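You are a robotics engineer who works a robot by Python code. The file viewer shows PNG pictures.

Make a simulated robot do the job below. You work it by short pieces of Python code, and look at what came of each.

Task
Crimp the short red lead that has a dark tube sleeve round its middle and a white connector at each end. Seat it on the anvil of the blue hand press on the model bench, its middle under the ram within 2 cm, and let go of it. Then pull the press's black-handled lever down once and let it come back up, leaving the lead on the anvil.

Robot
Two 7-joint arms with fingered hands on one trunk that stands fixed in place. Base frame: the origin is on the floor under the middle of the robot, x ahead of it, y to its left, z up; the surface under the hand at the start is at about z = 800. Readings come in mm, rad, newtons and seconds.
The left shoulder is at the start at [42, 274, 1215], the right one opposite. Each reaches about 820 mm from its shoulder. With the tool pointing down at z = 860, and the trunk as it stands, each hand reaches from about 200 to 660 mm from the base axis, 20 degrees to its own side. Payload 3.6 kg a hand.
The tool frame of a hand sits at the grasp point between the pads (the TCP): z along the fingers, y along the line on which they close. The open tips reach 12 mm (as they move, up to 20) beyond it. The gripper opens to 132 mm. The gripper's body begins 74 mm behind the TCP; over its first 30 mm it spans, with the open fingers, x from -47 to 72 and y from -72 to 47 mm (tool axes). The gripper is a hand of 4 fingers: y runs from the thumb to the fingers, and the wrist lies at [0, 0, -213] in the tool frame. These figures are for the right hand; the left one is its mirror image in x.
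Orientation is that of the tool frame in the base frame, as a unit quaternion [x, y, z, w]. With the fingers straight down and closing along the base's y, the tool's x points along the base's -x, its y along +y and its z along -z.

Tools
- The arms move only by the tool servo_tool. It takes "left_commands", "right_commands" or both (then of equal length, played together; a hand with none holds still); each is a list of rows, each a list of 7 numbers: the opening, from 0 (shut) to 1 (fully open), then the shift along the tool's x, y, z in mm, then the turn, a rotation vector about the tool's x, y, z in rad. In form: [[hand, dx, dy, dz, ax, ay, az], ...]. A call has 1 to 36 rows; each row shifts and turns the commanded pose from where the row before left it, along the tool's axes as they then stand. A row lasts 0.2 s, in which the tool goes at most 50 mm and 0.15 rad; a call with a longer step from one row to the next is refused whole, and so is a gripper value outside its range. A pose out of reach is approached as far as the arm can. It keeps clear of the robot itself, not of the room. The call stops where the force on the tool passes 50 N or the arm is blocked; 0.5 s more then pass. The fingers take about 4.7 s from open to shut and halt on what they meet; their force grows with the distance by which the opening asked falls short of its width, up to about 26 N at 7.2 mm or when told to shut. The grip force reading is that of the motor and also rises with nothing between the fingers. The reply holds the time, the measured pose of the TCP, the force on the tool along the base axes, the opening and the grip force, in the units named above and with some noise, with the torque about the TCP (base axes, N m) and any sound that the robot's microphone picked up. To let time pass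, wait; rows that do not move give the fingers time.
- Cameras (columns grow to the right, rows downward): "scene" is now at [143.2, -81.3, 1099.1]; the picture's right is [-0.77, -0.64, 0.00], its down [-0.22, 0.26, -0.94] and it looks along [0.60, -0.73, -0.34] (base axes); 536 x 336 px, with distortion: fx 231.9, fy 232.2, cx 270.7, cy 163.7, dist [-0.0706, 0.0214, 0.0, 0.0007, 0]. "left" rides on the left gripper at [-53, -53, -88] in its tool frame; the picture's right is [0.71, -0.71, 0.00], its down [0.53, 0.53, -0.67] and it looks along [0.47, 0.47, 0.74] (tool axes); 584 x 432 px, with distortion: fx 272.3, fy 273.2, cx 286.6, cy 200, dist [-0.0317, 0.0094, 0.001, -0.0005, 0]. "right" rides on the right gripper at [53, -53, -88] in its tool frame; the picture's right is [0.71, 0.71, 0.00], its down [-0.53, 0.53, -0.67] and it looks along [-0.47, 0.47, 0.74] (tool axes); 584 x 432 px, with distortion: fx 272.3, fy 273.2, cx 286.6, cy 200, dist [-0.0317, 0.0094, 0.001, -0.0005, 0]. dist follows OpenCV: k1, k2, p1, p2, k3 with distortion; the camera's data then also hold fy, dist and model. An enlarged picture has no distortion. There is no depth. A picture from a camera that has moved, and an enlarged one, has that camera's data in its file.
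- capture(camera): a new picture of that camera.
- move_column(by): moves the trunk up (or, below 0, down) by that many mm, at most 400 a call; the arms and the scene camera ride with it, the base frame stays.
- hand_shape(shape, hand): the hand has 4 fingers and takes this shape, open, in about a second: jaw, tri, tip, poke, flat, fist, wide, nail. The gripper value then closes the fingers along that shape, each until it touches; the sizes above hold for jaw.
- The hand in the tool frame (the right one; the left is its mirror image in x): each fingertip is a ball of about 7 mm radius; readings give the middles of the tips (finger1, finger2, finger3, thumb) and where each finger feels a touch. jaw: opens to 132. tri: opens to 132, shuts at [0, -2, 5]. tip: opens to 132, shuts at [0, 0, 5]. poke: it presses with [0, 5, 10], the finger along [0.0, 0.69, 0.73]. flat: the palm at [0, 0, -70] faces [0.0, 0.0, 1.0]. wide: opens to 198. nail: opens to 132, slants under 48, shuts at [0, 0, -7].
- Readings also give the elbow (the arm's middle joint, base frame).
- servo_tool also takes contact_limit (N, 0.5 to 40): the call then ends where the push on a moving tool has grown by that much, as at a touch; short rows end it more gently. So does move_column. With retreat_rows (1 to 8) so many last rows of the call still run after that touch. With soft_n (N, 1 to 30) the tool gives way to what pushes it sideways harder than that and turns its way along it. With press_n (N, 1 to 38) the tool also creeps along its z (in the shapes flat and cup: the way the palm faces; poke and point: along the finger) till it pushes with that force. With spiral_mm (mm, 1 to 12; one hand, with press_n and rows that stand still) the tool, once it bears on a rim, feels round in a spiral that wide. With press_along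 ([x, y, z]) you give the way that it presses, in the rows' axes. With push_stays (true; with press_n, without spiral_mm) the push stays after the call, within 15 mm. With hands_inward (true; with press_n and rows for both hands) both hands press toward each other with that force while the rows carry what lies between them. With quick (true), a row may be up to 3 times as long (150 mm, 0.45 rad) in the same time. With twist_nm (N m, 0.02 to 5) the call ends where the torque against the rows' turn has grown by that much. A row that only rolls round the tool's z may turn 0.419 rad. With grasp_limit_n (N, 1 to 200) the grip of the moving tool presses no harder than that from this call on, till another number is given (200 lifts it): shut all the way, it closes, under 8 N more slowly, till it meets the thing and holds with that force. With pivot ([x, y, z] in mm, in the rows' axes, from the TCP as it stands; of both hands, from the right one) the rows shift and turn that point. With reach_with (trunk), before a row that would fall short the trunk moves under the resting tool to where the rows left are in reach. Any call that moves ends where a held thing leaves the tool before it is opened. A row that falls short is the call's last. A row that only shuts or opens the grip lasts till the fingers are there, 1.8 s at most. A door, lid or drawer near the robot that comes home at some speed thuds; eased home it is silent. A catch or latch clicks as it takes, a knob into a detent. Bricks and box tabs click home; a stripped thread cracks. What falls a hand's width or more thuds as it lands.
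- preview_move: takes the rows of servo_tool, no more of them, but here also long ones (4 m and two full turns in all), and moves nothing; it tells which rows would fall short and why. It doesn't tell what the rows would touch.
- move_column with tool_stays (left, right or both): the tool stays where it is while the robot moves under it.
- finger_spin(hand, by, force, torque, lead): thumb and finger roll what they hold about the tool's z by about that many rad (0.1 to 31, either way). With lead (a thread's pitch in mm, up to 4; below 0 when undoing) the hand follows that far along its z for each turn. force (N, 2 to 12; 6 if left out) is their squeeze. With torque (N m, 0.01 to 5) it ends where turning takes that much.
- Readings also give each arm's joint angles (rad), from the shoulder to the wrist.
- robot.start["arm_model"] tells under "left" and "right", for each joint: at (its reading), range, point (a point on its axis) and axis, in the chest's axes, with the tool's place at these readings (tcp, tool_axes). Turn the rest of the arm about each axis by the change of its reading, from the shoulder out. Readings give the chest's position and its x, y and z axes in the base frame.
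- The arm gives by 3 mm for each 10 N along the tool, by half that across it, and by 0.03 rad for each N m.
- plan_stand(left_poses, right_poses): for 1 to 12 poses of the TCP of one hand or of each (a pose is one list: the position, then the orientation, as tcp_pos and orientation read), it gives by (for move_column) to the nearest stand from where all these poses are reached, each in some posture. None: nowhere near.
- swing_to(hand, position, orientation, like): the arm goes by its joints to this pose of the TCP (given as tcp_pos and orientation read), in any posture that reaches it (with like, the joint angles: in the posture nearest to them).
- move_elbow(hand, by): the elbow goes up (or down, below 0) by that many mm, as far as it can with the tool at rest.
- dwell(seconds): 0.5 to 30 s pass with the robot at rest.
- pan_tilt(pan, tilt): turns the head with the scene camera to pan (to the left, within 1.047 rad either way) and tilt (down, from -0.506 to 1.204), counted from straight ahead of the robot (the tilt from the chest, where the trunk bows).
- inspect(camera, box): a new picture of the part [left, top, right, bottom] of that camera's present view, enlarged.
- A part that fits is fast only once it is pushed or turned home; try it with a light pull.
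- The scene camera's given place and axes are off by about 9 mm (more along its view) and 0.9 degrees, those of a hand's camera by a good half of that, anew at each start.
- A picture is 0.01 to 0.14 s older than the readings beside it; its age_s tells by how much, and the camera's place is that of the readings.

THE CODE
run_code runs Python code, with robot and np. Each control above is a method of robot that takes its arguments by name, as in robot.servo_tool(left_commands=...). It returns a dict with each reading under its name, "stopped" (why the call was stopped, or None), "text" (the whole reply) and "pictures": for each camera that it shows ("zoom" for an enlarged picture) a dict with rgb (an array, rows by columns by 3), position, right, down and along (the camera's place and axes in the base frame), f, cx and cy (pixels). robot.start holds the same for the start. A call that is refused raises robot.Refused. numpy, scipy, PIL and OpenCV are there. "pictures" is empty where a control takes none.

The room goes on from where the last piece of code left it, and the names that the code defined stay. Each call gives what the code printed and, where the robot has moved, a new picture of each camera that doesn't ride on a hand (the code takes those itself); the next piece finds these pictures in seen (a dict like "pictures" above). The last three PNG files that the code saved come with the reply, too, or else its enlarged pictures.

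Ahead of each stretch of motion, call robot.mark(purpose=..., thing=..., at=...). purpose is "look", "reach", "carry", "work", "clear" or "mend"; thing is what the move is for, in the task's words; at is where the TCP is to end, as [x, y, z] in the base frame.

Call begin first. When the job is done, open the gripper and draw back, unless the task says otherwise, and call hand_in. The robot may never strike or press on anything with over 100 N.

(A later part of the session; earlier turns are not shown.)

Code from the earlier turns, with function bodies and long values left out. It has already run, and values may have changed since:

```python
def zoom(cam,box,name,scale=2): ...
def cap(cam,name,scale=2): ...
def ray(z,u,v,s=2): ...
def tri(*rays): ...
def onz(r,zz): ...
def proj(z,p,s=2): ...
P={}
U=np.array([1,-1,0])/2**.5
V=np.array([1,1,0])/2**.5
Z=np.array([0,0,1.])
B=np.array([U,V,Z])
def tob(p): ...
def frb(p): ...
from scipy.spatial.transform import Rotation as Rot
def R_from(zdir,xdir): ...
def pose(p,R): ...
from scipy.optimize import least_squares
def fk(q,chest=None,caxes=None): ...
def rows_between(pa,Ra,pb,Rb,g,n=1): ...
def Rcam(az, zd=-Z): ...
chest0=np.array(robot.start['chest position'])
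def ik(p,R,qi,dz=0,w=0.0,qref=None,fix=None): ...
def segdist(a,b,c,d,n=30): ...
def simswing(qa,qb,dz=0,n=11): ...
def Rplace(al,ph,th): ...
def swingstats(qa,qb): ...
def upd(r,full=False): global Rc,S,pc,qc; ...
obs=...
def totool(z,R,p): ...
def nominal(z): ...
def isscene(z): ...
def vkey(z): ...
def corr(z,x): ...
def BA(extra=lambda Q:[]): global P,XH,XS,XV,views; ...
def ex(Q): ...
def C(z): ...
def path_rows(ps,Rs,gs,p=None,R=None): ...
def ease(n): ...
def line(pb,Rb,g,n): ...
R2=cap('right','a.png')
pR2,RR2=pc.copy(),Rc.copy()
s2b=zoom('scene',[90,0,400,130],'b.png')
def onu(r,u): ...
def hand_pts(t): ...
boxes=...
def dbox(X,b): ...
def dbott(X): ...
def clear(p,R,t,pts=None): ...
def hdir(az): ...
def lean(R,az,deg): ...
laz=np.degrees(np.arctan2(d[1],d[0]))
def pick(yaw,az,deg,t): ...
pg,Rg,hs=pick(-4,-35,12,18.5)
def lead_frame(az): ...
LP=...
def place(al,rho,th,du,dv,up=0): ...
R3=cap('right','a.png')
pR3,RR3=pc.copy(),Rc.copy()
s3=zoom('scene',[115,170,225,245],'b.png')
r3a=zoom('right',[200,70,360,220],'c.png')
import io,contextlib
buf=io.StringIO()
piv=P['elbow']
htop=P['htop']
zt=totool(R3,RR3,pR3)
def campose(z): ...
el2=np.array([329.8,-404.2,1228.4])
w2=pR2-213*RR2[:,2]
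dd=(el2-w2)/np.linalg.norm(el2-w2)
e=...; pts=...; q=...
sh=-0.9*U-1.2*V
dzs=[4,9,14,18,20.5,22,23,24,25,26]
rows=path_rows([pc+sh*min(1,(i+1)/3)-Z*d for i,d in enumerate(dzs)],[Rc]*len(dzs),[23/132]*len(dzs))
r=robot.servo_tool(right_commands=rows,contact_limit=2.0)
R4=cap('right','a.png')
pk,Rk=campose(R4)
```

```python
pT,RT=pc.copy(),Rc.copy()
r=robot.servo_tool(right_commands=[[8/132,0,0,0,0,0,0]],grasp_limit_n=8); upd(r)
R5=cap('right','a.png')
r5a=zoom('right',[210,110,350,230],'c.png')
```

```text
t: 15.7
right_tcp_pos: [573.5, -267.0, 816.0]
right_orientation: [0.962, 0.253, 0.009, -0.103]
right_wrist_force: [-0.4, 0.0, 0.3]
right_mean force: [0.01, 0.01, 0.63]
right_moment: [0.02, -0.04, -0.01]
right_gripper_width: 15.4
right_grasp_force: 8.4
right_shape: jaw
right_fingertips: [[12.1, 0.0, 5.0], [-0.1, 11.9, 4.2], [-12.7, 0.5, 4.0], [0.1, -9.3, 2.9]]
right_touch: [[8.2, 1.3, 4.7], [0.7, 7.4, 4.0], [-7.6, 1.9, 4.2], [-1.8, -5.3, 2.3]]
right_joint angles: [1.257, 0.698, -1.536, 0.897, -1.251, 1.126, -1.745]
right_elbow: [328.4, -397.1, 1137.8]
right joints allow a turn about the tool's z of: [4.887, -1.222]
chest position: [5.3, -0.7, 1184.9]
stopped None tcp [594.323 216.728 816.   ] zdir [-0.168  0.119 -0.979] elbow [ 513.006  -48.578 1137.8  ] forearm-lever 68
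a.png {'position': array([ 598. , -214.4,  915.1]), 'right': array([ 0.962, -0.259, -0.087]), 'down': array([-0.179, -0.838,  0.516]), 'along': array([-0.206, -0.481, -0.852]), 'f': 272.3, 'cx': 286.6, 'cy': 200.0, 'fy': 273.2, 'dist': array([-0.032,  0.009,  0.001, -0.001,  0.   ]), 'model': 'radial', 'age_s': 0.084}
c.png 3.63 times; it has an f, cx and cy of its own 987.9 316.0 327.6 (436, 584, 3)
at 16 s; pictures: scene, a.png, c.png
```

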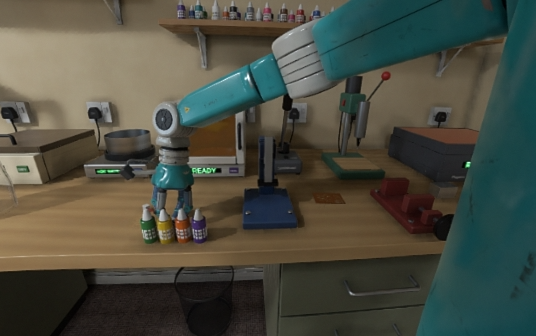

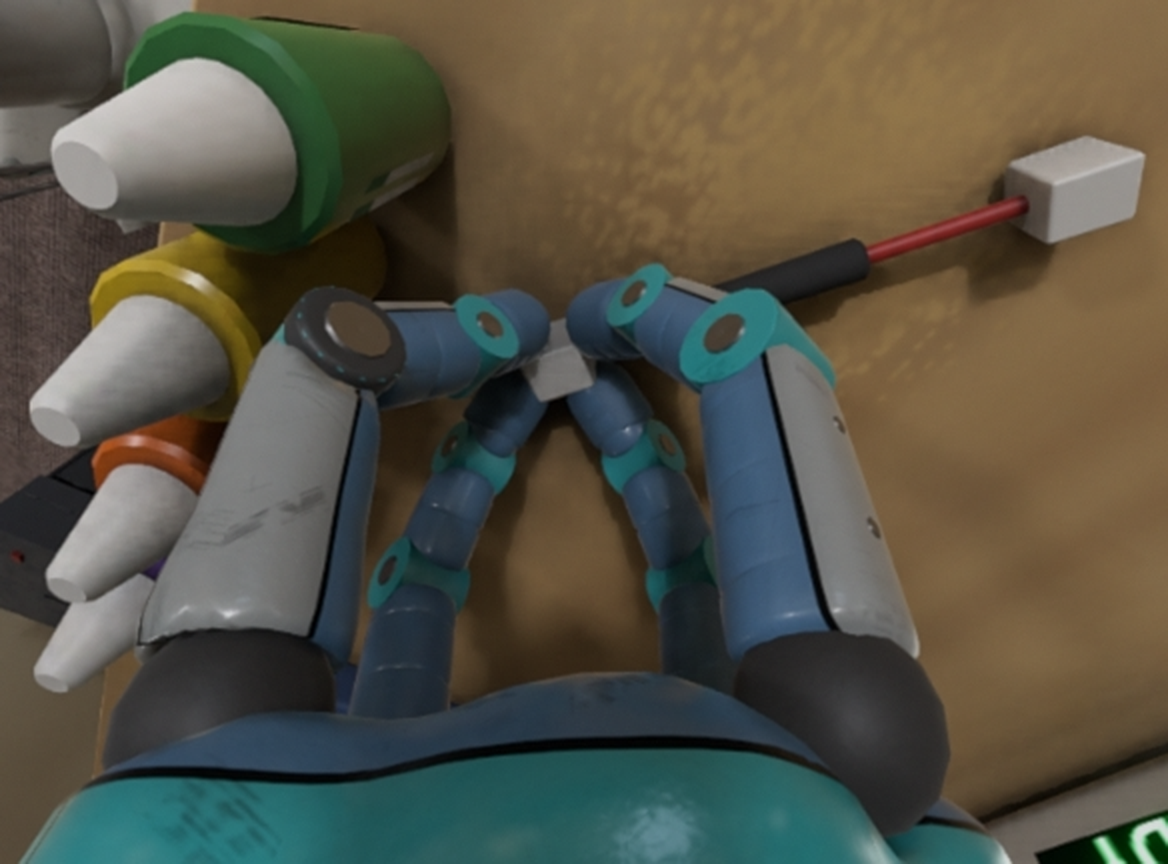

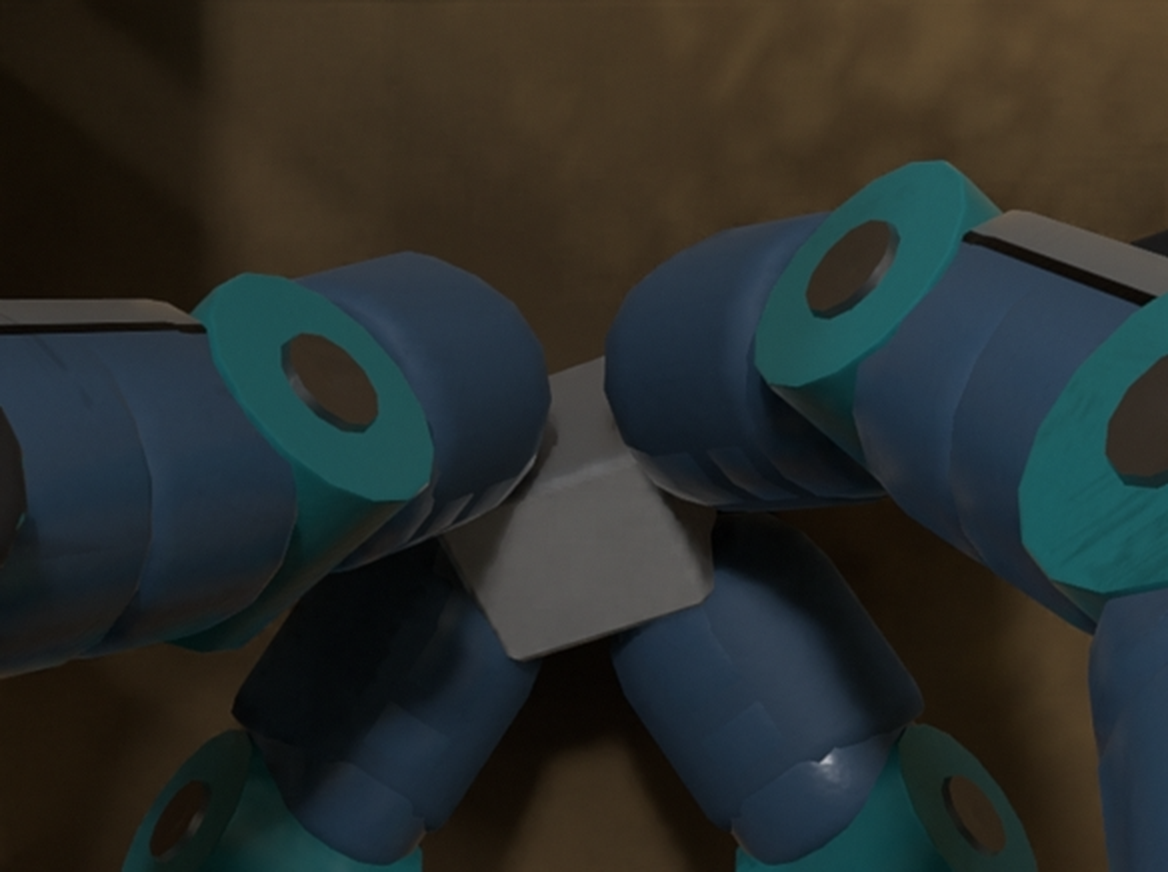

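```python
GC=8/132
Rv=Rcam(laz+90-10)
n=8; ss=ease(n); rv=Rot.from_matrix(Rc.T@Rv).as_rotvec()
ps=[pc+Z*95*s+(2*U-8*V)*s**3 for s in ss]; Rs=[Rc@Rot.from_rotvec(rv*max(0,(s-0.3)/0.7)).as_matrix() for s in ss]
q=qc.copy()
for p_,R_ in zip(ps,Rs):
    q,e=ik(p_,R_,q,-3,fix=(2,-1.536)); t,Rt,pts=fk(q,chest0+[0,0,-3]); print(tob(p_).round(),clear(p_-2*Z,R_,12)['bott'],round(segdist(pts[3],pts[5],piv,htop,60)))
robot.mark(purpose='carry',thing='the short red lead',at=[float(x) for x in frb([628,42,835])])
r=robot.servo_tool(right_commands=path_rows(ps,Rs,[GC]*n)); upd(r)
R6=cap('right','a.png'); pR6,RR6=pc.copy(),Rc.copy()
s6=zoom('scene',[120,130,215,190],'b.png')
r6a=zoom('right',[400,30,584,200],'c.png')
```

```text
[594. 217. 823.] 6.1 69
[594. 217. 834.] 9.6 67
[594. 216. 848.] 13.0 68
[595. 216. 864.] 20.7 73
[595. 214. 879.] 25.6 80
[595. 212. 893.] 33.0 88
[596. 210. 904.] 40.5 94
[596. 209. 911.] 45.6 98
t: 17.8
right_tcp_pos: [571.0, -275.2, 909.7]
right_orientation: [0.979, 0.206, 0.001, 0.002]
right_wrist_force: [0.1, 0.8, 0.8]
right_moment: [0.0, 0.01, -0.01]
right_gripper_width: 15.4
right_grasp_force: 7.8
right_shape: jaw
right_fingertips: [[12.1, 0.0, 5.0], [-0.1, 11.9, 4.2], [-12.7, 0.5, 4.0], [-0.6, -11.2, 4.5]]
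right_touch: [[9.1, 0.5, 5.3], [1.0, 8.2, 4.4], [-7.8, 0.3, 4.2], [-2.0, -6.1, 3.4]]
right_joint angles: [1.475, 0.822, -1.623, 1.183, -1.381, 1.25, -1.367]
right_elbow: [326.7, -409.6, 1211.7]
right joints allow a turn about the tool's z of: [4.712, -1.571]
chest position: [5.3, -0.8, 1184.9]
stopped None tcp [598.354 209.162 909.7  ] zdir [ 0.004 -0.001 -1.   ] elbow [ 520.643  -58.619 1211.7  ] forearm-lever 107
a.png {'position': array([ 598.3, -205.4,  997.9]), 'right': array([ 0.931, -0.364,  0.003]), 'down': array([-0.273, -0.691,  0.669]), 'along': array([-0.242, -0.624, -0.743]), 'f': 272.3, 'cx': 286.6, 'cy': 200.0, 'fy': 273.2, 'dist': array([-0.032,  0.009,  0.001, -0.001,  0.   ]), 'model': 'radial', 'age_s': 0.083}
b.png 5.37 times; it has an f, cx and cy of its own 1245.6 835.6 186.2 (332, 536, 3)
c.png 2.49 times; it has an f, cx and cy of its own 679.3 -214.0 436.5 (436, 584, 3)
at 18 s; pictures: scene, a.png, b.png, c.png
```

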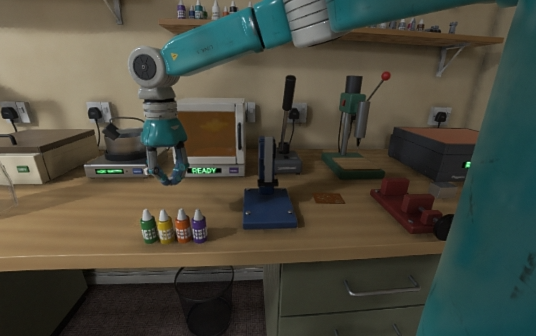

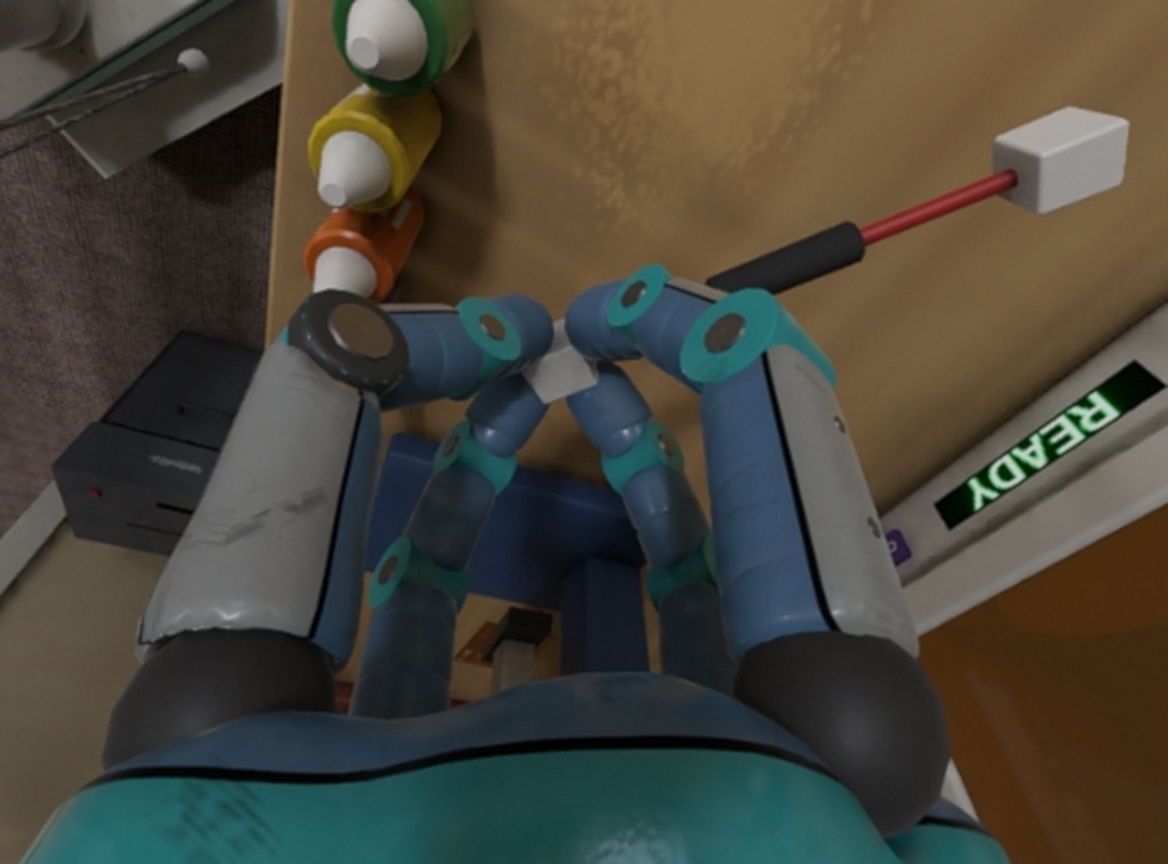

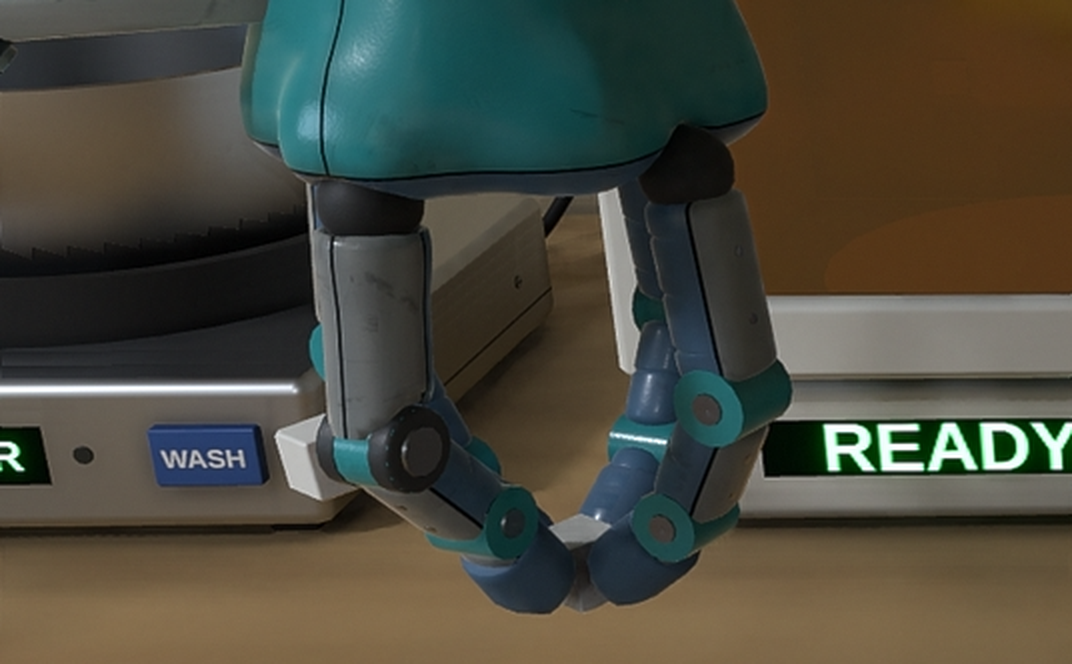

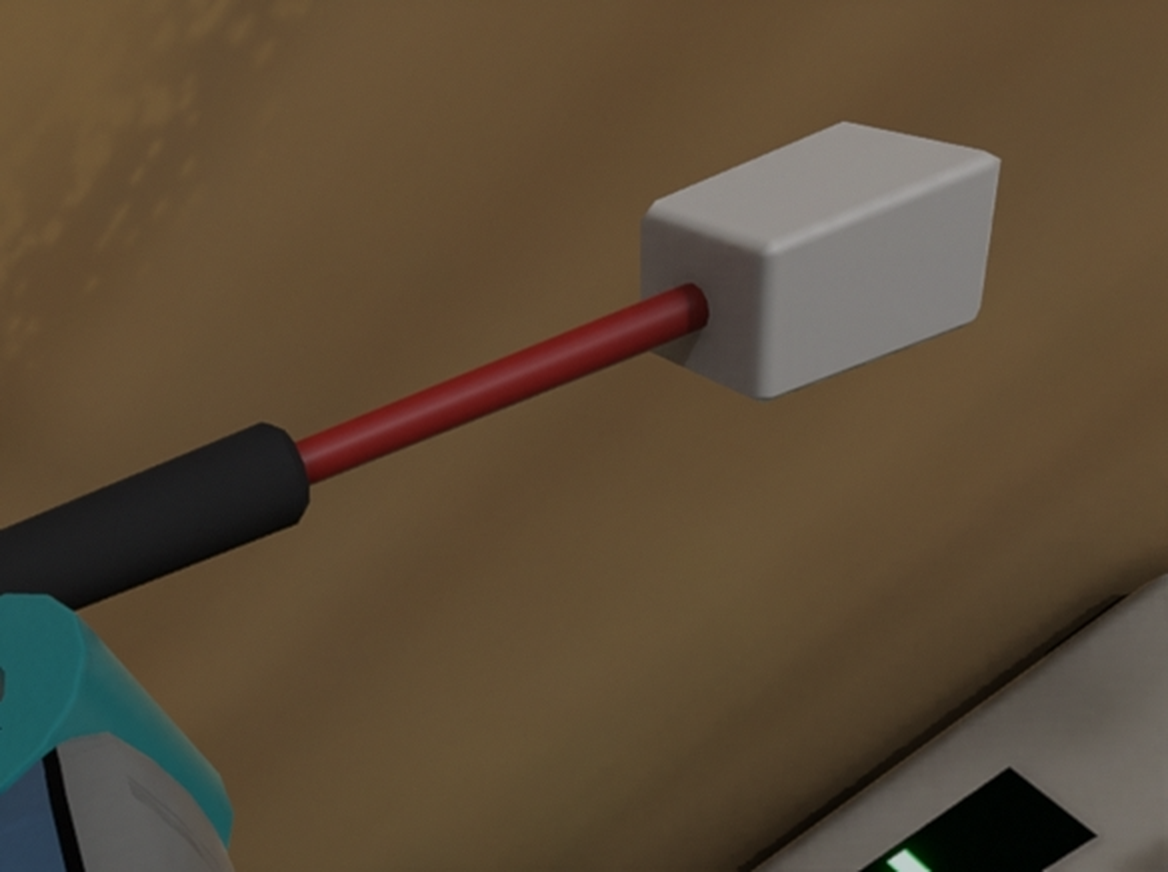

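```python
hx,hy,hz=6.3,5.3,6.7
def fit_lead(ob,p_init,R_init):
    def f(x):
        R=R_init@Rot.from_rotvec(x[3:]).as_matrix()
        return np.concatenate([(proj(C(z),x[:3]+R@np.array(m,float))-uv) for z,m,uv in ob])
    s=least_squares(f,np.r_[p_init,0,0,0],loss='soft_l1',f_scale=3); print('res',s.fun.round())
    return s.x[:3],R_init@Rot.from_rotvec(s.x[3:]).as_matrix()
ob=[(r6a,(100-hx,hy,hz),(769,254)),(r6a,(100+hx,hy,hz),(998,157)),(r6a,(100+hx,-hy,hz),(978,320)),(r6a,(100-hx,-hy,hz),(764,400)),(r6a,(100-hx,hy,-hz),(646,208)),(r6a,(100+hx,hy,-hz),(846,122)),(r6a,(93.5,0,0),(697,305)),(r6a,(65,0,0),(292,467)),
(R6,(hx,-hy,hz),(597,381)),(R6,(-hx,-hy,hz),(547,403)),(R6,(-hx,hy,hz),(522,372)),
(s6,(100+hx,hy,hz),(275,431)),(s6,(100+hx,hy,-hz),(291,487)),(s6,(100-hx,hy,-hz),(321,501)),(s6,(100-hx,hy,hz),(305,441))]
pk,Rk=campose(R6)
pL,RL=fit_lead(ob,pk-8*Z,lead_frame(48))
print(tob(pk),tob(pL),tob(RL[:,0]),tob(RL[:,1]),tob(RL[:,2]))
print('in tool: held',Rk.T@(pL-pk),'axis',Rk.T@RL[:,0],'up',Rk.T@RL[:,2])
G_R=RL.T@Rk; G_p=RL.T@(pk-pL)
for a,b in [((s6,707,408),(R6,387,571)),((s6,661,528),(R6,450,447))]:
    p,e=tri(ray(C(a[0]),*a[1:]),ray(C(b[0]),*b[1:])); print(Rk.T@(p-pk),e)
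```

```text
res [ 1. -1. -0.  3. -1. -4. -0. -2.  0. -1. -1.  0.  3. -4. -5.  2.  0.  3. -0.  0.  2. -4.  5. -6.  5. -5.  5. -6.  5. -3.]
[598.898 208.586 910.474] [600.213 206.921 900.936] [ 0.651  0.759 -0.017] [-0.757  0.648 -0.082] [-0.051  0.067  0.996]
in tool: held [-1.068  1.786  9.547] axis [0.944 0.33  0.019] up [ 0.043 -0.067 -0.997]
[-39.693  -8.463 -31.482] [0.4, 0.4]
[-26.42   -7.974  -6.231] [0.8, 0.8]
at 18 s; pictures: none, as the robot has not moved
```

```python
import functools
@functools.lru_cache(None)
def hand_pts(t):
    pts=[]
    pr=np.interp(t,[12,18,21,40,72],[39.9,43.6,45.4,53,59]); pz=np.interp(t,[12,21,72],[-31.5,-31.5,-37]); dr=np.interp(t,[12,21,72],[26.6,33.9,69]); dz=np.interp(t,[12,21,72],[-6,-5,-10])
    for k,(cx,cy) in enumerate([(1,0),(0,1),(-1,0),(0,-1)]):
        J=[(36,-76,9),(pr,pz,9.2),(dr,dz,8),(t,5,7)]
        for a,b in zip(J[:-1],J[1:]):
            for s in np.linspace(0,1,7):
                r_,z_,rad=np.array(a)+s*(np.array(b)-np.array(a)); pts.append([cx*r_,cy*r_,z_,rad-(1.0 if 0<s<1 else 0)*(rad>7.9)])
    for z_,r_ in [(-79,39),(-95,38),(-110,32),(-130,28),(-160,30),(-185,36),(-213,45)]:
        for a in np.linspace(0,2*np.pi,24,endpoint=False): pts.append([r_*np.cos(a),r_*np.sin(a),z_,5])
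    pts+=[[60,-60,-100,19],[42,-42,-100,8]]
    return np.array(pts)
def quick(p,R,H,names):
    X=(B@(R@H[:,:3].T+p[:,None])).T; return min((dbox(X,boxes[n])-H[:,3]).min() for n in names)
for rho in (15,22,28,33):
 for th in (0,4,8,12,16):
  best=None
  for al in (0,10,20,30,40,45,50):
    for du in range(-18,1,1):
        for dv in range(-6,17,2):
            o=np.hypot(du,dv)
            if best and o>=best[0]: continue
            pt,Rt,pl_,Rl_,drop=place(al,rho,th,du,dv)
            if tob(pl_)[1]>54: continue
            if quick(pt,Rt,hand_pts(17),('foot','ram','head','col'))>=2 and quick(pl_,Rl_,LP,('col',))>=3 and quick(pt,Rt,hand_pts(17),('boltFL',))>=1:
                best=(round(o,1),al,du,dv,round(drop,1),tob(pt-213*Rt[:,2]).round())
  print(rho,th,best)
```

```text
15 0 (np.float64(17.0), 50, -17, 0, np.float64(-1.4), array([ 554.,  -20., 1037.]))
15 4 (np.float64(15.0), 50, -15, 0, np.float64(-2.2), array([ 545.,  -11., 1036.]))
15 8 (np.float64(12.6), 50, -12, -4, np.float64(-3.0), array([ 537.,   -5., 1035.]))
15 12 (np.float64(8.9), 50, -8, -4, np.float64(-2.4), array([ 530.,    4., 1032.]))
15 16 (np.float64(7.8), 50, -5, -6, np.float64(-1.6), array([ 522.,   11., 1029.]))
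22 0 (np.float64(16.5), 50, -16, 4, np.float64(-0.1), array([ 539.,  -35., 1027.]))
22 4 (np.float64(12.2), 50, -12, -2, np.float64(-1.0), array([ 532.,  -32., 1026.]))
22 8 (np.float64(8.9), 50, -8, -4, np.float64(-1.7), array([ 526.,  -26., 1025.]))
22 12 (np.float64(6.4), 50, -5, -4, np.float64(-2.2), array([ 518.,  -17., 1023.]))
22 16 (np.float64(6.7), 50, -3, -6, np.float64(-1.5), array([ 510.,  -10., 1019.]))
28 0 (np.float64(19.7), 45, -18, 8, np.float64(1.0), array([ 520.,  -37., 1017.]))
28 4 (np.float64(10.8), 30, -10, 4, np.float64(0.2), array([ 513.,    4., 1015.]))
28 8 (np.float64(6.4), 50, -5, -4, np.float64(-0.6), array([ 517.,  -42., 1014.]))
28 12 (np.float64(5.0), 50, -3, -4, np.float64(-1.3), array([ 509.,  -34., 1012.]))
28 16 (np.float64(6.1), 50, -1, -6, np.float64(-1.2), array([ 501.,  -28., 1009.]))
33 0 (np.float64(16.0), 45, -16, 0, np.float64(2.6), array([ 510.,  -56., 1007.]))
33 4 (np.float64(8.2), 50, -8, -2, np.float64(1.4), array([ 514.,  -61., 1006.]))
33 8 (np.float64(5.0), 50, -3, -4, np.float64(0.4), array([ 510.,  -55., 1004.]))
33 12 (np.float64(4.1), 50, -1, -4, np.float64(-0.3), array([ 502.,  -48., 1001.]))
33 16 (np.float64(6.0), 50, 0, -6, np.float64(-0.9), array([494., -42., 998.]))
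at 18 s; pictures: none, as the robot has not moved
```

```python
from scipy.interpolate import PchipInterpolator
from scipy.spatial.transform import Slerp
for cfg in [(42,27,6,-8,-1),(35,28,6,-8,2),(30,28,6,-9,3),(46,28,7,-7,-2),(38,28,7,-7,1),(25,29,6,-8,4)]:
    pt,Rt,pl_,Rl_,drop=place(*cfg); print(cfg,tob(pt).round(1),tob(pl_).round(1),round(drop,1),clear(pt,Rt,17),clear(pt,Rt,12)['foot'],clear(pl_,Rl_,0,LP)['col'])
cfg=(30,28,6,-9,3)
ptF,RtF,plF,RlF,_=place(*cfg)
def spline(ps,ts,Rs,tR,n,ez=True):
    ss=ease(n) if ez else np.arange(1,n+1)/n; f=PchipInterpolator(ts,np.array(ps)); sl=Slerp(tR,Rot.from_matrix(np.array(Rs)))
    return [f(s) for s in ss],[sl(min(s,1)).as_matrix() for s in ss]
def check(ps,Rs,t,lead=True,q3s=(-1.2,-1.6,-1.9),step=1):
    qs={a:qc.copy() for a in q3s}
    for p_,R_ in list(zip(ps,Rs))[step-1::step]:
        o=[]
        for a in q3s:
            qs[a],e=ik(p_,R_,qs[a],-3,fix=(2,a)); _,_,pts=fk(qs[a],chest0+[0,0,-3]); o.append((round(segdist(pts[3],pts[5],piv,htop,50)),round(e)))
        c=clear(p_,R_,t); k=min(c,key=c.get); s=f'hand {k} {c[k]} bott {c["bott"]} lever {c["lever"]}'
        if lead:
            Rl=R_@G_R.T; pl=p_-Rl@G_p; c=clear(pl,Rl,0,LP); k=min(c,key=c.get); s+=f' lead {k} {c[k]}'
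        print(tob(p_).round(),s,o,qs[q3s[1]].round(1))
ps,Rs=spline([pc,frb([590,135,900]),frb([585,70,860]),frb([600,52,846])],[0,0.45,0.85,1],[Rc,RtF,RtF],[0,0.8,1],20)
check(ps,Rs,12)
```

```text
(42, 27, 6, -8, -1) [614.3  35.1 836.5] [617.2  36.8 827.3] -0.4 {'foot': 2.5, 'ram': 2.9, 'head': 10.7, 'col': 33.2, 'base': -0.4, 'boltFL': -2.1, 'boltFR': 30.9, 'boltBR': 93.9, 'bott': 75.9, 'lever': 45.1} 4.9 8.5
(35, 28, 6, -8, 2) [618.8  42.2 836.5] [622.   43.6 827.3] -0.2 {'foot': 1.8, 'ram': 4.7, 'head': 10.1, 'col': 32.1, 'base': -0.6, 'boltFL': -1.9, 'boltFR': 39.9, 'boltBR': 95.0, 'bott': 65.6, 'lever': 47.0} 4.5 11.4
(30, 28, 6, -9, 3) [621.4  45.8 836.5] [624.7  46.9 827.3] -0.2 {'foot': 1.6, 'ram': 5.7, 'head': 9.4, 'col': 31.0, 'base': -0.6, 'boltFL': 0.6, 'boltFR': 46.1, 'boltBR': 95.6, 'bott': 60.2, 'lever': 48.1} 4.3 15.3
(46, 28, 7, -7, -2) [612.7  31.5 836.5] [615.7  33.3 827.4] -0.4 {'foot': 3.1, 'ram': 4.1, 'head': 14.6, 'col': 37.2, 'base': -0.4, 'boltFL': -1.9, 'boltFR': 25.8, 'boltBR': 93.6, 'bott': 82.3, 'lever': 45.2} 5.5 5.9
(38, 28, 7, -7, 1) [617.7  39.6 836.5] [620.9  41.  827.4] -0.4 {'foot': 1.9, 'ram': 5.8, 'head': 12.0, 'col': 34.0, 'base': -0.4, 'boltFL': -2.3, 'boltFR': 36.1, 'boltBR': 94.5, 'bott': 69.5, 'lever': 48.0} 4.5 9.2
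(25, 29, 6, -8, 4) [626.   49.1 836.5] [629.6  49.9 827.4] 0.0 {'foot': -0.2, 'ram': 5.9, 'head': 8.5, 'col': 29.8, 'base': -0.8, 'boltFL': 4.2, 'boltFR': 51.6, 'boltBR': 94.9, 'bott': 57.2, 'lever': 48.1} 2.2 17.7
[598. 205. 910.] hand bott 48.8 bott 48.8 lever 175.3 lead bott 54.9 [(70, 0), (100, 0), (127, 0)] [ 1.5  0.8 -1.6  1.2 -1.4  1.2 -1.3]
[597. 200. 910.] hand bott 48.6 bott 48.6 lever 164.7 lead bott 54.9 [(66, 0), (96, 0), (123, 0)] [ 1.5  0.9 -1.6  1.3 -1.4  1.2 -1.2]
[596. 194. 909.] hand bott 48.7 bott 48.7 lever 152.4 lead bott 53.8 [(62, 0), (92, 0), (117, 0)] [ 1.4  0.9 -1.6  1.3 -1.5  1.2 -1.1]
[595. 186. 909.] hand bott 47.4 bott 47.4 lever 138.1 lead bott 51.3 [(59, 0), (87, 0), (111, 0)] [ 1.4  1.  -1.6  1.4 -1.5  1.1 -0.9]
[594. 178. 908.] hand bott 45.3 bott 45.3 lever 123.5 lead bott 49.3 [(56, 0), (82, 0), (105, 0)] [ 1.4  1.  -1.6  1.5 -1.6  1.1 -0.8]
[593. 169. 906.] hand bott 41.2 bott 41.2 lever 108.3 lead bott 48.3 [(54, 0), (77, 0), (98, 0)] [ 1.4  1.1 -1.6  1.6 -1.6  1.  -0.6]
[592. 159. 905.] hand bott 36.6 bott 36.6 lever 94.4 lead bott 48.7 [(55, 0), (73, 0), (91, 0)] [ 1.4  1.1 -1.6  1.7 -1.7  1.  -0.4]
[591. 148. 903.] hand bott 32.9 bott 32.9 lever 82.8 lead bott 48.0 [(57, 0), (71, 0), (86, 0)] [ 1.4  1.2 -1.6  1.8 -1.8  1.  -0.1]
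[590. 138. 901.] hand bott 30.5 bott 30.5 lever 74.4 lead bott 46.8 [(61, 0), (70, 0), (82, 0)] [ 1.3  1.2 -1.6  1.8 -1.9  1.   0.1]
[589. 127. 897.] hand bott 29.1 bott 29.1 lever 69.9 lead bott 47.0 [(67, 0), (72, 0), (81, 0)] [ 1.3  1.2 -1.6  1.9 -2.   1.   0.3]
[586. 115. 892.] hand bott 28.3 bott 28.3 lever 70.3 lead col 42.0 [(76, 0), (77, 0), (83, 0)] [ 1.3  1.2 -1.6  2.  -2.2  1.   0.6]
[584. 103. 885.] hand bott 29.7 bott 29.7 lever 74.8 lead foot 18.4 [(87, 0), (84, 0), (87, 0)] [ 1.3  1.3 -1.6  2.  -2.3  1.1  0.8]
[582.  92. 878.] hand bott 33.1 bott 33.1 lever 82.3 lead foot 1.6 [(98, 0), (91, 0), (92, 0)] [ 1.2  1.3 -1.6  2.1 -2.4  1.1  1. ]
[581.  82. 870.] hand bott 34.5 bott 34.5 lever 90.8 lead foot -1.9 [(107, 0), (98, 0), (96, 0)] [ 1.2  1.2 -1.6  2.1 -2.4  1.2  1.2]
[583.  75. 864.] hand base 29.7 bott 36.9 lever 81.1 lead foot 0.8 [(114, 0), (102, 0), (98, 0)] [ 1.2  1.2 -1.6  2.1 -2.5  1.2  1.3]
[586.  69. 859.] hand boltFL 23.0 bott 39.5 lever 77.4 lead foot 3.5 [(115, 0), (102, 0), (97, 0)] [ 1.1  1.2 -1.6  2.1 -2.5  1.2  1.3]
[590.  63. 855.] hand boltFL 16.8 bott 42.5 lever 72.2 lead foot 1.2 [(115, 0), (102, 0), (96, 0)] [ 1.1  1.3 -1.6  2.1 -2.5  1.2  1.3]
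[594.  59. 851.] hand boltFL 12.2 bott 45.9 lever 67.3 lead foot 3.4 [(115, 0), (103, 0), (96, 0)] [ 1.1  1.3 -1.6  2.1 -2.5  1.1  1.3]
[597.  55. 848.] hand boltFL 8.8 bott 49.1 lever 63.2 lead foot 5.6 [(115, 0), (103, 0), (95, 0)] [ 1.1  1.3 -1.6  2.1 -2.5  1.1  1.3]
[600.  52. 846.] hand boltFL 6.7 bott 51.6 lever 60.2 lead boltFL 5.6 [(115, 0), (103, 0), (95, 0)] [ 1.1  1.3 -1.6  2.  -2.5  1.1  1.3]
at 18 s; pictures: none, as the robot has not moved
```

```python
Rm=Slerp([0,1],Rot.from_matrix(np.array([Rc,RtF])))(0.45).as_matrix(); Rm=lean(Rm,180,4)
ps,Rs=spline([pc,frb([578,135,904]),frb([572,82,868]),frb([580,60,849]),frb([602,50,844])],[0,0.42,0.7,0.86,1],[Rc,Rm,RtF,RtF],[0,0.35,0.75,1],22)
check(ps,Rs,12)
rows=path_rows(ps,Rs,[GC]*len(ps)); print(np.abs(np.linalg.norm(np.array(rows)[:,4:],axis=1)).max())
print(robot.preview_move(right_commands=rows)['text'])
```

```text
[597. 206. 910.] hand bott 48.3 bott 48.3 lever 175.6 lead bott 54.3 [(71, 0), (100, 0), (127, 0)] [ 1.5  0.8 -1.6  1.2 -1.4  1.2 -1.3]
[595. 201. 910.] hand bott 47.4 bott 47.4 lever 165.7 lead bott 53.3 [(67, 0), (97, 0), (124, 0)] [ 1.5  0.9 -1.6  1.3 -1.4  1.2 -1.2]
[593. 195. 909.] hand bott 46.7 bott 46.7 lever 154.4 lead bott 52.0 [(64, 0), (93, 0), (120, 0)] [ 1.4  0.9 -1.6  1.4 -1.5  1.2 -1.1]
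[591. 189. 909.] hand bott 45.1 bott 45.1 lever 141.5 lead bott 48.6 [(61, 0), (90, 0), (115, 0)] [ 1.4  1.  -1.6  1.4 -1.5  1.1 -0.9]
[589. 181. 909.] hand bott 42.3 bott 42.3 lever 128.6 lead bott 45.4 [(60, 0), (86, 0), (110, 0)] [ 1.4  1.  -1.6  1.5 -1.6  1.1 -0.8]
[586. 172. 908.] hand bott 39.4 bott 39.4 lever 115.4 lead bott 43.1 [(60, 0), (83, 0), (104, 0)] [ 1.4  1.1 -1.6  1.6 -1.7  1.1 -0.6]
[584. 163. 907.] hand bott 34.6 bott 34.6 lever 103.8 lead bott 42.3 [(62, 0), (81, 0), (100, 0)] [ 1.4  1.1 -1.6  1.7 -1.8  1.  -0.4]
[582. 153. 906.] hand bott 30.7 bott 30.7 lever 94.8 lead bott 42.0 [(66, 0), (80, 0), (97, 0)] [ 1.4  1.1 -1.6  1.8 -1.9  1.  -0.2]
[579. 142. 905.] hand bott 28.4 bott 28.4 lever 87.9 lead bott 39.2 [(71, 0), (81, 0), (95, 0)] [ 1.4  1.2 -1.6  1.9 -2.   1.   0.1]
[577. 131. 903.] hand bott 27.5 bott 27.5 lever 83.3 lead bott 38.4 [(77, 0), (83, 0), (94, 0)] [ 1.3  1.2 -1.6  1.9 -2.1  1.   0.3]
[575. 119. 898.] hand bott 26.1 bott 26.1 lever 81.9 lead bott 38.3 [(84, 0), (86, 0), (94, 0)] [ 1.3  1.2 -1.6  2.  -2.2  1.1  0.5]
[573. 107. 889.] hand bott 26.3 bott 26.3 lever 84.2 lead head 32.6 [(92, 0), (90, 0), (95, 0)] [ 1.3  1.2 -1.6  2.  -2.3  1.1  0.7]
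[571.  96. 880.] hand bott 29.7 bott 29.7 lever 89.5 lead foot 9.5 [(102, 0), (96, 0), (97, 0)] [ 1.2  1.2 -1.6  2.1 -2.4  1.1  0.9]
[571.  86. 871.] hand bott 31.0 bott 31.0 lever 96.1 lead foot 1.5 [(111, 0), (101, 0), (100, 0)] [ 1.2  1.2 -1.6  2.1 -2.4  1.2  1.1]
[573.  77. 864.] hand base 29.8 bott 33.3 lever 88.7 lead foot 6.6 [(118, 0), (105, 0), (102, 0)] [ 1.2  1.2 -1.6  2.1 -2.5  1.2  1.3]
[575.  69. 856.] hand base 21.6 bott 37.6 lever 82.8 lead foot 11.8 [(122, 0), (108, 0), (102, 0)] [ 1.1  1.2 -1.6  2.1 -2.5  1.2  1.3]
[578.  63. 851.] hand base 16.1 bott 41.4 lever 78.8 lead foot 11.9 [(124, 0), (110, 0), (103, 0)] [ 1.1  1.2 -1.6  2.1 -2.5  1.2  1.3]
[582.  58. 848.] hand base 13.2 bott 44.6 lever 73.5 lead foot 10.7 [(124, 0), (110, 0), (102, 0)] [ 1.1  1.3 -1.6  2.1 -2.6  1.2  1.3]
[588.  55. 846.] hand boltFL 10.5 bott 47.3 lever 68.6 lead boltFL 6.6 [(123, 0), (109, 0), (101, 0)] [ 1.1  1.3 -1.6  2.1 -2.6  1.2  1.3]
[593.  52. 845.] hand boltFL 6.6 bott 49.8 lever 64.4 lead boltFL 5.1 [(120, 0), (107, 0), (99, 0)] [ 1.1  1.3 -1.6  2.1 -2.6  1.1  1.3]
[598.  51. 844.] hand boltFL 4.9 bott 51.9 lever 60.8 lead boltFL 3.5 [(118, 0), (105, 0), (97, 0)] [ 1.1  1.3 -1.6  2.  -2.5  1.1  1.3]
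[602.  50. 844.] hand boltFL 4.8 bott 53.5 lever 58.2 lead boltFL 3.1 [(116, 0), (103, 0), (95, 0)] [ 1.1  1.3 -1.6  2.  -2.5  1.1  1.3]
0.16001941937215988
every row is in reach
right fingertips at the last pose, as now bent (base frame): [[462.0, -402.0, 844.0], [451.0, -392.0, 835.0], [461.0, -379.0, 837.0], [471.0, -389.0, 846.0]]
at 18 s; pictures: scene
```

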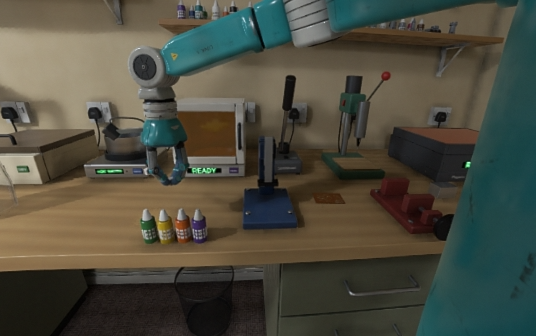

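```python
ps,Rs=spline([pc,frb([577,135,904]),frb([567,80,868]),frb([578,59,850]),frb([603,49,846])],[0,0.47,0.72,0.86,1],[Rc,Rm,RtF,RtF],[0,0.3,0.68,1],26)
check(ps,Rs,12,q3s=(-1.3,-1.7))
gap=[]
for p_,R_ in zip(ps,Rs):
    Rl=R_@G_R.T; gap.append(quick(p_-Rl@G_p,Rl,LP,('foot','ram','head','col')))
rows=path_rows(ps,Rs,[GC]*len(ps)); mx=np.linalg.norm(np.array(rows)[:,4:],axis=1).max(); print(np.round(gap,1),mx)
if min(gap)>6 and mx<0.15:
    robot.mark(purpose='carry',thing='the short red lead',at=[float(x) for x in ptF])
    r=robot.servo_tool(right_commands=rows); upd(r)
    R7=cap('right','a.png')
    s7=zoom('scene',[205,165,315,235],'b.png')
```

```text
[598. 207. 910.] hand bott 48.7 bott 48.7 lever 177.2 lead bott 54.5 [(77, 0), (110, 0)] [ 1.5  0.8 -1.7  1.2 -1.3  1.2 -1.3]
[597. 205. 910.] hand bott 48.2 bott 48.2 lever 169.6 lead bott 53.8 [(74, 0), (107, 0)] [ 1.5  0.9 -1.7  1.3 -1.4  1.2 -1.2]
[595. 201. 910.] hand bott 47.7 bott 47.7 lever 160.9 lead bott 53.1 [(72, 0), (104, 0)] [ 1.5  0.9 -1.7  1.3 -1.4  1.1 -1.1]
[594. 197. 909.] hand bott 47.3 bott 47.3 lever 151.2 lead bott 52.5 [(69, 0), (101, 0)] [ 1.5  0.9 -1.7  1.4 -1.4  1.1 -1. ]
[592. 192. 909.] hand bott 44.3 bott 44.3 lever 140.8 lead bott 50.9 [(67, 0), (98, 0)] [ 1.5  1.  -1.7  1.5 -1.5  1.  -0.8]
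[590. 186. 909.] hand bott 41.4 bott 41.4 lever 130.3 lead bott 48.5 [(66, 0), (95, 0)] [ 1.5  1.  -1.7  1.5 -1.6  1.  -0.7]
[589. 180. 909.] hand bott 38.8 bott 38.8 lever 121.0 lead bott 46.2 [(66, 0), (92, 0)] [ 1.5  1.  -1.7  1.6 -1.7  1.  -0.5]
[587. 173. 908.] hand bott 36.8 bott 36.8 lever 112.3 lead bott 44.5 [(67, 0), (90, 0)] [ 1.5  1.1 -1.7  1.7 -1.8  1.  -0.3]
[584. 165. 907.] hand bott 33.3 bott 33.3 lever 105.8 lead bott 43.6 [(69, 0), (89, 0)] [ 1.5  1.1 -1.7  1.8 -1.9  1.  -0.1]
[582. 157. 907.] hand bott 29.9 bott 29.9 lever 100.1 lead bott 43.2 [(72, 0), (88, 0)] [ 1.4  1.1 -1.7  1.8 -2.   1.   0.1]
[580. 148. 906.] hand bott 27.3 bott 27.3 lever 96.2 lead bott 39.5 [(76, 0), (89, 0)] [ 1.4  1.2 -1.7  1.9 -2.   1.   0.3]
[578. 139. 904.] hand bott 25.5 bott 25.5 lever 94.6 lead bott 37.2 [(81, 0), (91, 0)] [ 1.4  1.2 -1.7  1.9 -2.1  1.   0.5]
[575. 129. 902.] hand bott 24.0 bott 24.0 lever 95.1 lead bott 36.3 [(87, 0), (93, 0)] [ 1.4  1.2 -1.7  2.  -2.2  1.1  0.7]
[572. 117. 897.] hand bott 21.6 bott 21.6 lever 97.7 lead head 33.1 [(93, 0), (96, 0)] [ 1.4  1.2 -1.7  2.  -2.3  1.1  0.9]
[569. 105. 888.] hand bott 21.6 bott 21.6 lever 102.4 lead foot 15.8 [(101, 0), (99, 0)] [ 1.3  1.2 -1.7  2.1 -2.4  1.1  1.1]
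[566.  93. 879.] hand bott 25.8 bott 25.8 lever 102.1 lead foot 12.4 [(109, 0), (103, 0)] [ 1.3  1.2 -1.7  2.1 -2.4  1.2  1.3]
[566.  84. 871.] hand bott 29.2 bott 29.2 lever 91.8 lead foot 16.8 [(115, 0), (105, 0)] [ 1.3  1.2 -1.7  2.1 -2.5  1.2  1.4]
[568.  76. 864.] hand base 30.3 bott 33.1 lever 87.1 lead foot 14.8 [(118, 0), (107, 0)] [ 1.2  1.2 -1.7  2.1 -2.5  1.2  1.4]
[571.  69. 857.] hand base 22.7 bott 38.2 lever 83.3 lead foot 13.9 [(120, 0), (108, 0)] [ 1.2  1.2 -1.7  2.1 -2.5  1.2  1.4]
[575.  63. 852.] hand base 17.4 bott 42.4 lever 79.8 lead foot 14.7 [(122, 0), (108, 0)] [ 1.2  1.2 -1.7  2.1 -2.5  1.2  1.4]
[579.  58. 850.] hand base 14.8 bott 45.4 lever 74.5 lead foot 12.5 [(121, 0), (108, 0)] [ 1.2  1.3 -1.7  2.1 -2.5  1.2  1.4]
[584.  54. 848.] hand base 13.3 bott 48.1 lever 69.5 lead boltFL 9.8 [(120, 0), (107, 0)] [ 1.2  1.3 -1.7  2.1 -2.6  1.1  1.4]
[590.  52. 847.] hand boltFL 10.2 bott 50.3 lever 65.2 lead boltFL 7.4 [(118, 0), (105, 0)] [ 1.2  1.3 -1.7  2.1 -2.5  1.1  1.4]
[595.  51. 846.] hand boltFL 7.6 bott 52.1 lever 61.5 lead boltFL 5.6 [(115, 0), (103, 0)] [ 1.2  1.3 -1.7  2.1 -2.5  1.1  1.4]
[599.  50. 846.] hand boltFL 6.8 bott 53.8 lever 58.5 lead boltFL 5.1 [(113, 0), (101, 0)] [ 1.2  1.3 -1.7  2.1 -2.5  1.1  1.3]
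[603.  49. 846.] hand boltFL 6.8 bott 55.1 lever 56.3 lead boltFL 5.0 [(111, 0), (99, 0)] [ 1.2  1.3 -1.7  2.  -2.5  1.1  1.3]
[179.1 177.2 174.8 171.9 168.6 164.7 159.9 153.3 139.6 117.3  94.7  71.8  49.3  33.1  15.8  12.4  16.8  14.8  13.9  14.7  12.5  12.1   9.2   7.9   8.6   8.9] 0.14260964542084714
t: 23.5
right_tcp_pos: [457.7, -389.3, 847.4]
right_orientation: [0.71, -0.645, 0.273, -0.08]
right_wrist_force: [-0.6, -0.5, 0.0]
right_moment: [0.01, 0.02, -0.02]
right_gripper_width: 15.5
right_grasp_force: 7.9
right_shape: jaw
right_fingertips: [[12.1, 0.0, 5.0], [-0.1, 11.9, 4.2], [-12.7, 0.5, 4.0], [-0.6, -11.2, 4.5]]
right_touch: [[8.8, 1.7, 4.2], [1.2, 8.2, 4.7], [-8.4, 2.0, 4.6], [-2.6, -6.5, 2.6]]
right_joint angles: [1.133, 1.293, -1.66, 2.056, -2.541, 1.094, 1.325]
right_elbow: [216.4, -538.2, 1187.0]
right joints allow a turn about the tool's z of: [2.618, -4.887]
chest position: [5.1, -0.8, 1185.5]
stopped None tcp [598.919  48.366 847.4  ] zdir [ 0.515  0.178 -0.838] elbow [ 533.583 -227.547 1187.   ] forearm-lever 103
a.png {'position': array([ 463.5, -413. ,  960.8]), 'right': array([-0.601, -0.789, -0.128]), 'down': array([-0.797,  0.58 ,  0.168]), 'along': array([-0.058,  0.203, -0.978]), 'f': 272.3, 'cx': 286.6, 'cy': 200.0, 'fy': 273.2, 'dist': array([-0.032,  0.009,  0.001, -0.001,  0.   ]), 'model': 'radial', 'age_s': 0.09}
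b.png 4.69 times; it has an f, cx and cy of its own 1087.2 319.2 -6.3 (332, 536, 3)
at 23 s; pictures: scene, a.png, b.png
```

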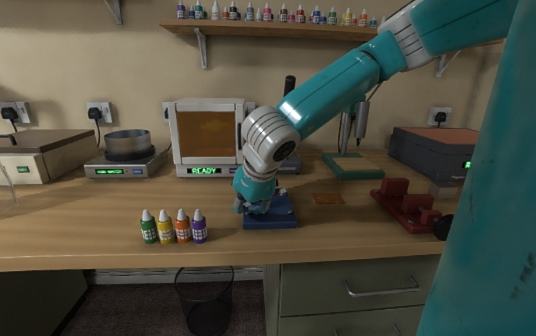

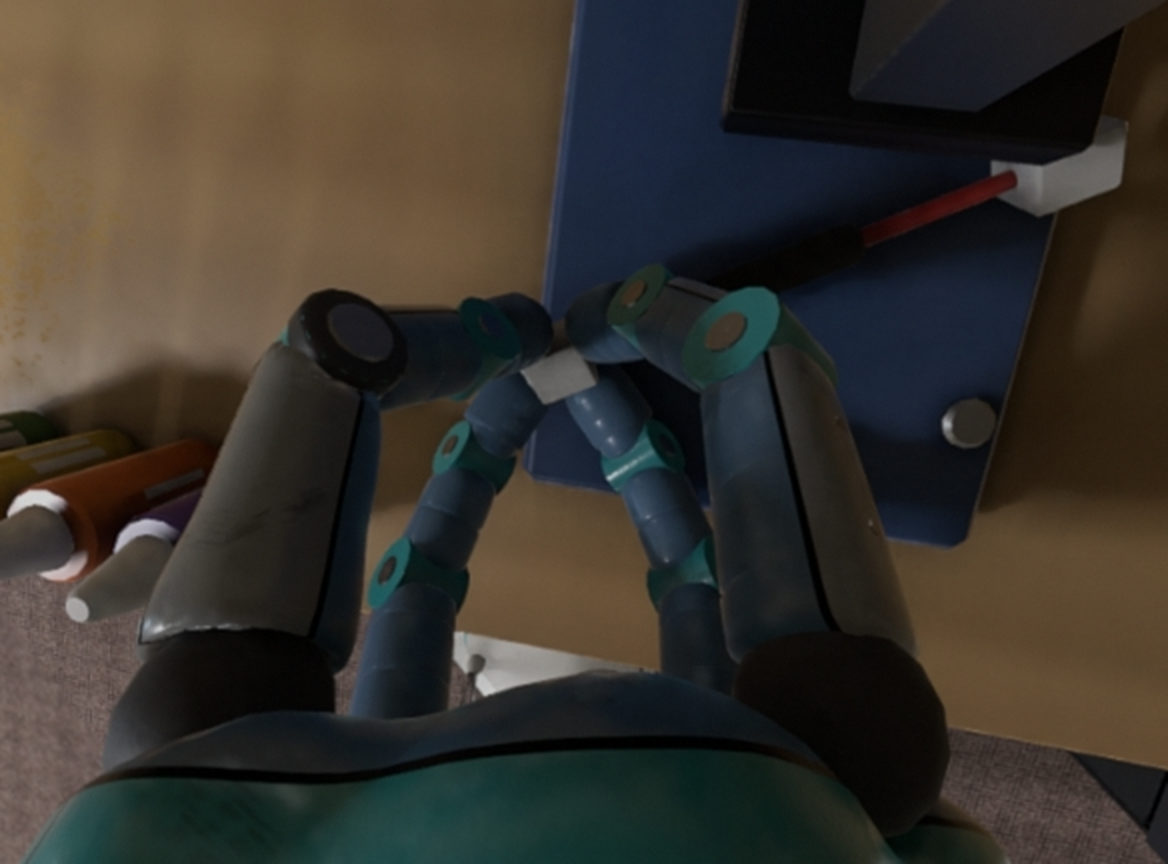

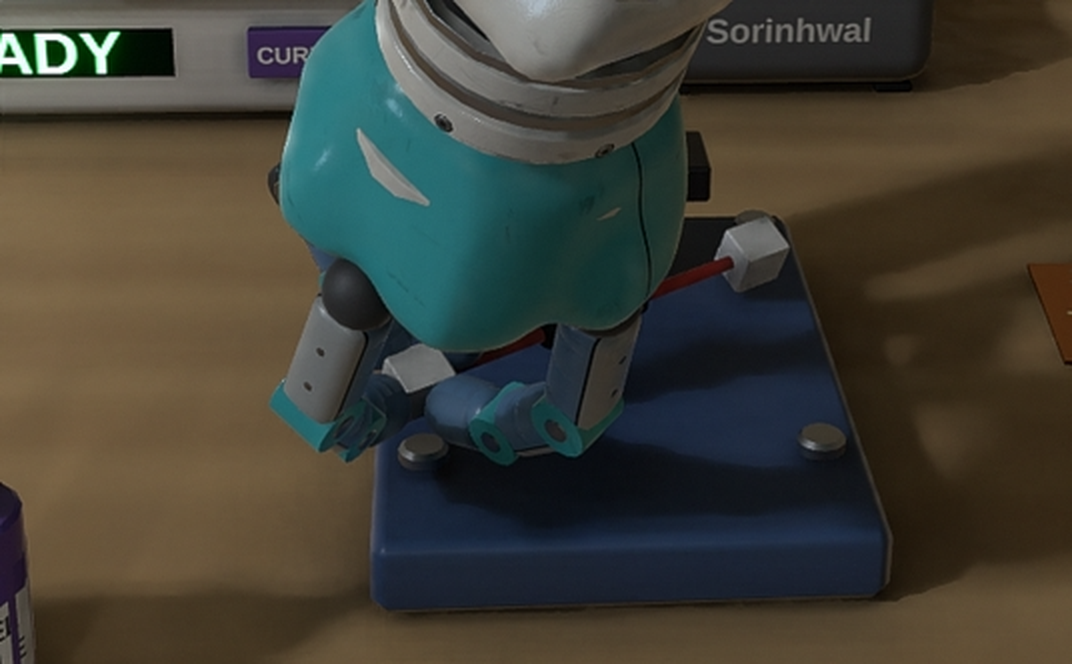

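```python
def register(z,marks):
    zc_=C(z)
    def f(x):
        w=dict(zc_); w['position']=zc_['position']+x
        return np.concatenate([proj(w,P[n])-uv for n,uv in marks.items()])
    s=least_squares(f,np.zeros(3),loss='soft_l1',f_scale=2); print('shift',tob(s.x),'res',s.fun.round(1)); return s.x
sh=register(R7,{'ramBL':(851,96),'ramBR':(980,110),'footFL':(725,122),'footFR':(1088,150),'boltFR':(972,423),'purple':(78,609)})
pk,Rk=campose(R7); print(tob(pk),tob(pc),tob(pk+sh),tob(ptF),Rot.from_matrix(RtF@Rk.T).as_rotvec())
ptrue=pk+sh
Rl=Rk@G_R.T; pl=ptrue-Rl@G_p
print('held',tob(pl),'mid',tob(pl+50*Rl[:,0]),'far',tob(pl+100*Rl[:,0]),proj(C(s7),pl+100*Rl[:,0]),proj(C(s7),pl+93.5*Rl[:,0]))
```

```text
shift [-0.097  1.103 -1.826] res [  1.3   0.6  -1.1   0.4   4.6 -10.6  -0.5   0.6  -2.    1.5  -1.2  -0.6]
[600.691  47.884 847.396] [598.919  48.366 847.4  ] [600.594  48.987 845.57 ] [621.392  45.819 836.467] [-0.008 -0.003 -0.   ]
held [603.835  50.102 836.419] mid [628.738   7.022 841.309] far [653.641 -36.059 846.2  ] [750.75  249.378] [730.927 257.619]
at 23 s; pictures: none, as the robot has not moved
```

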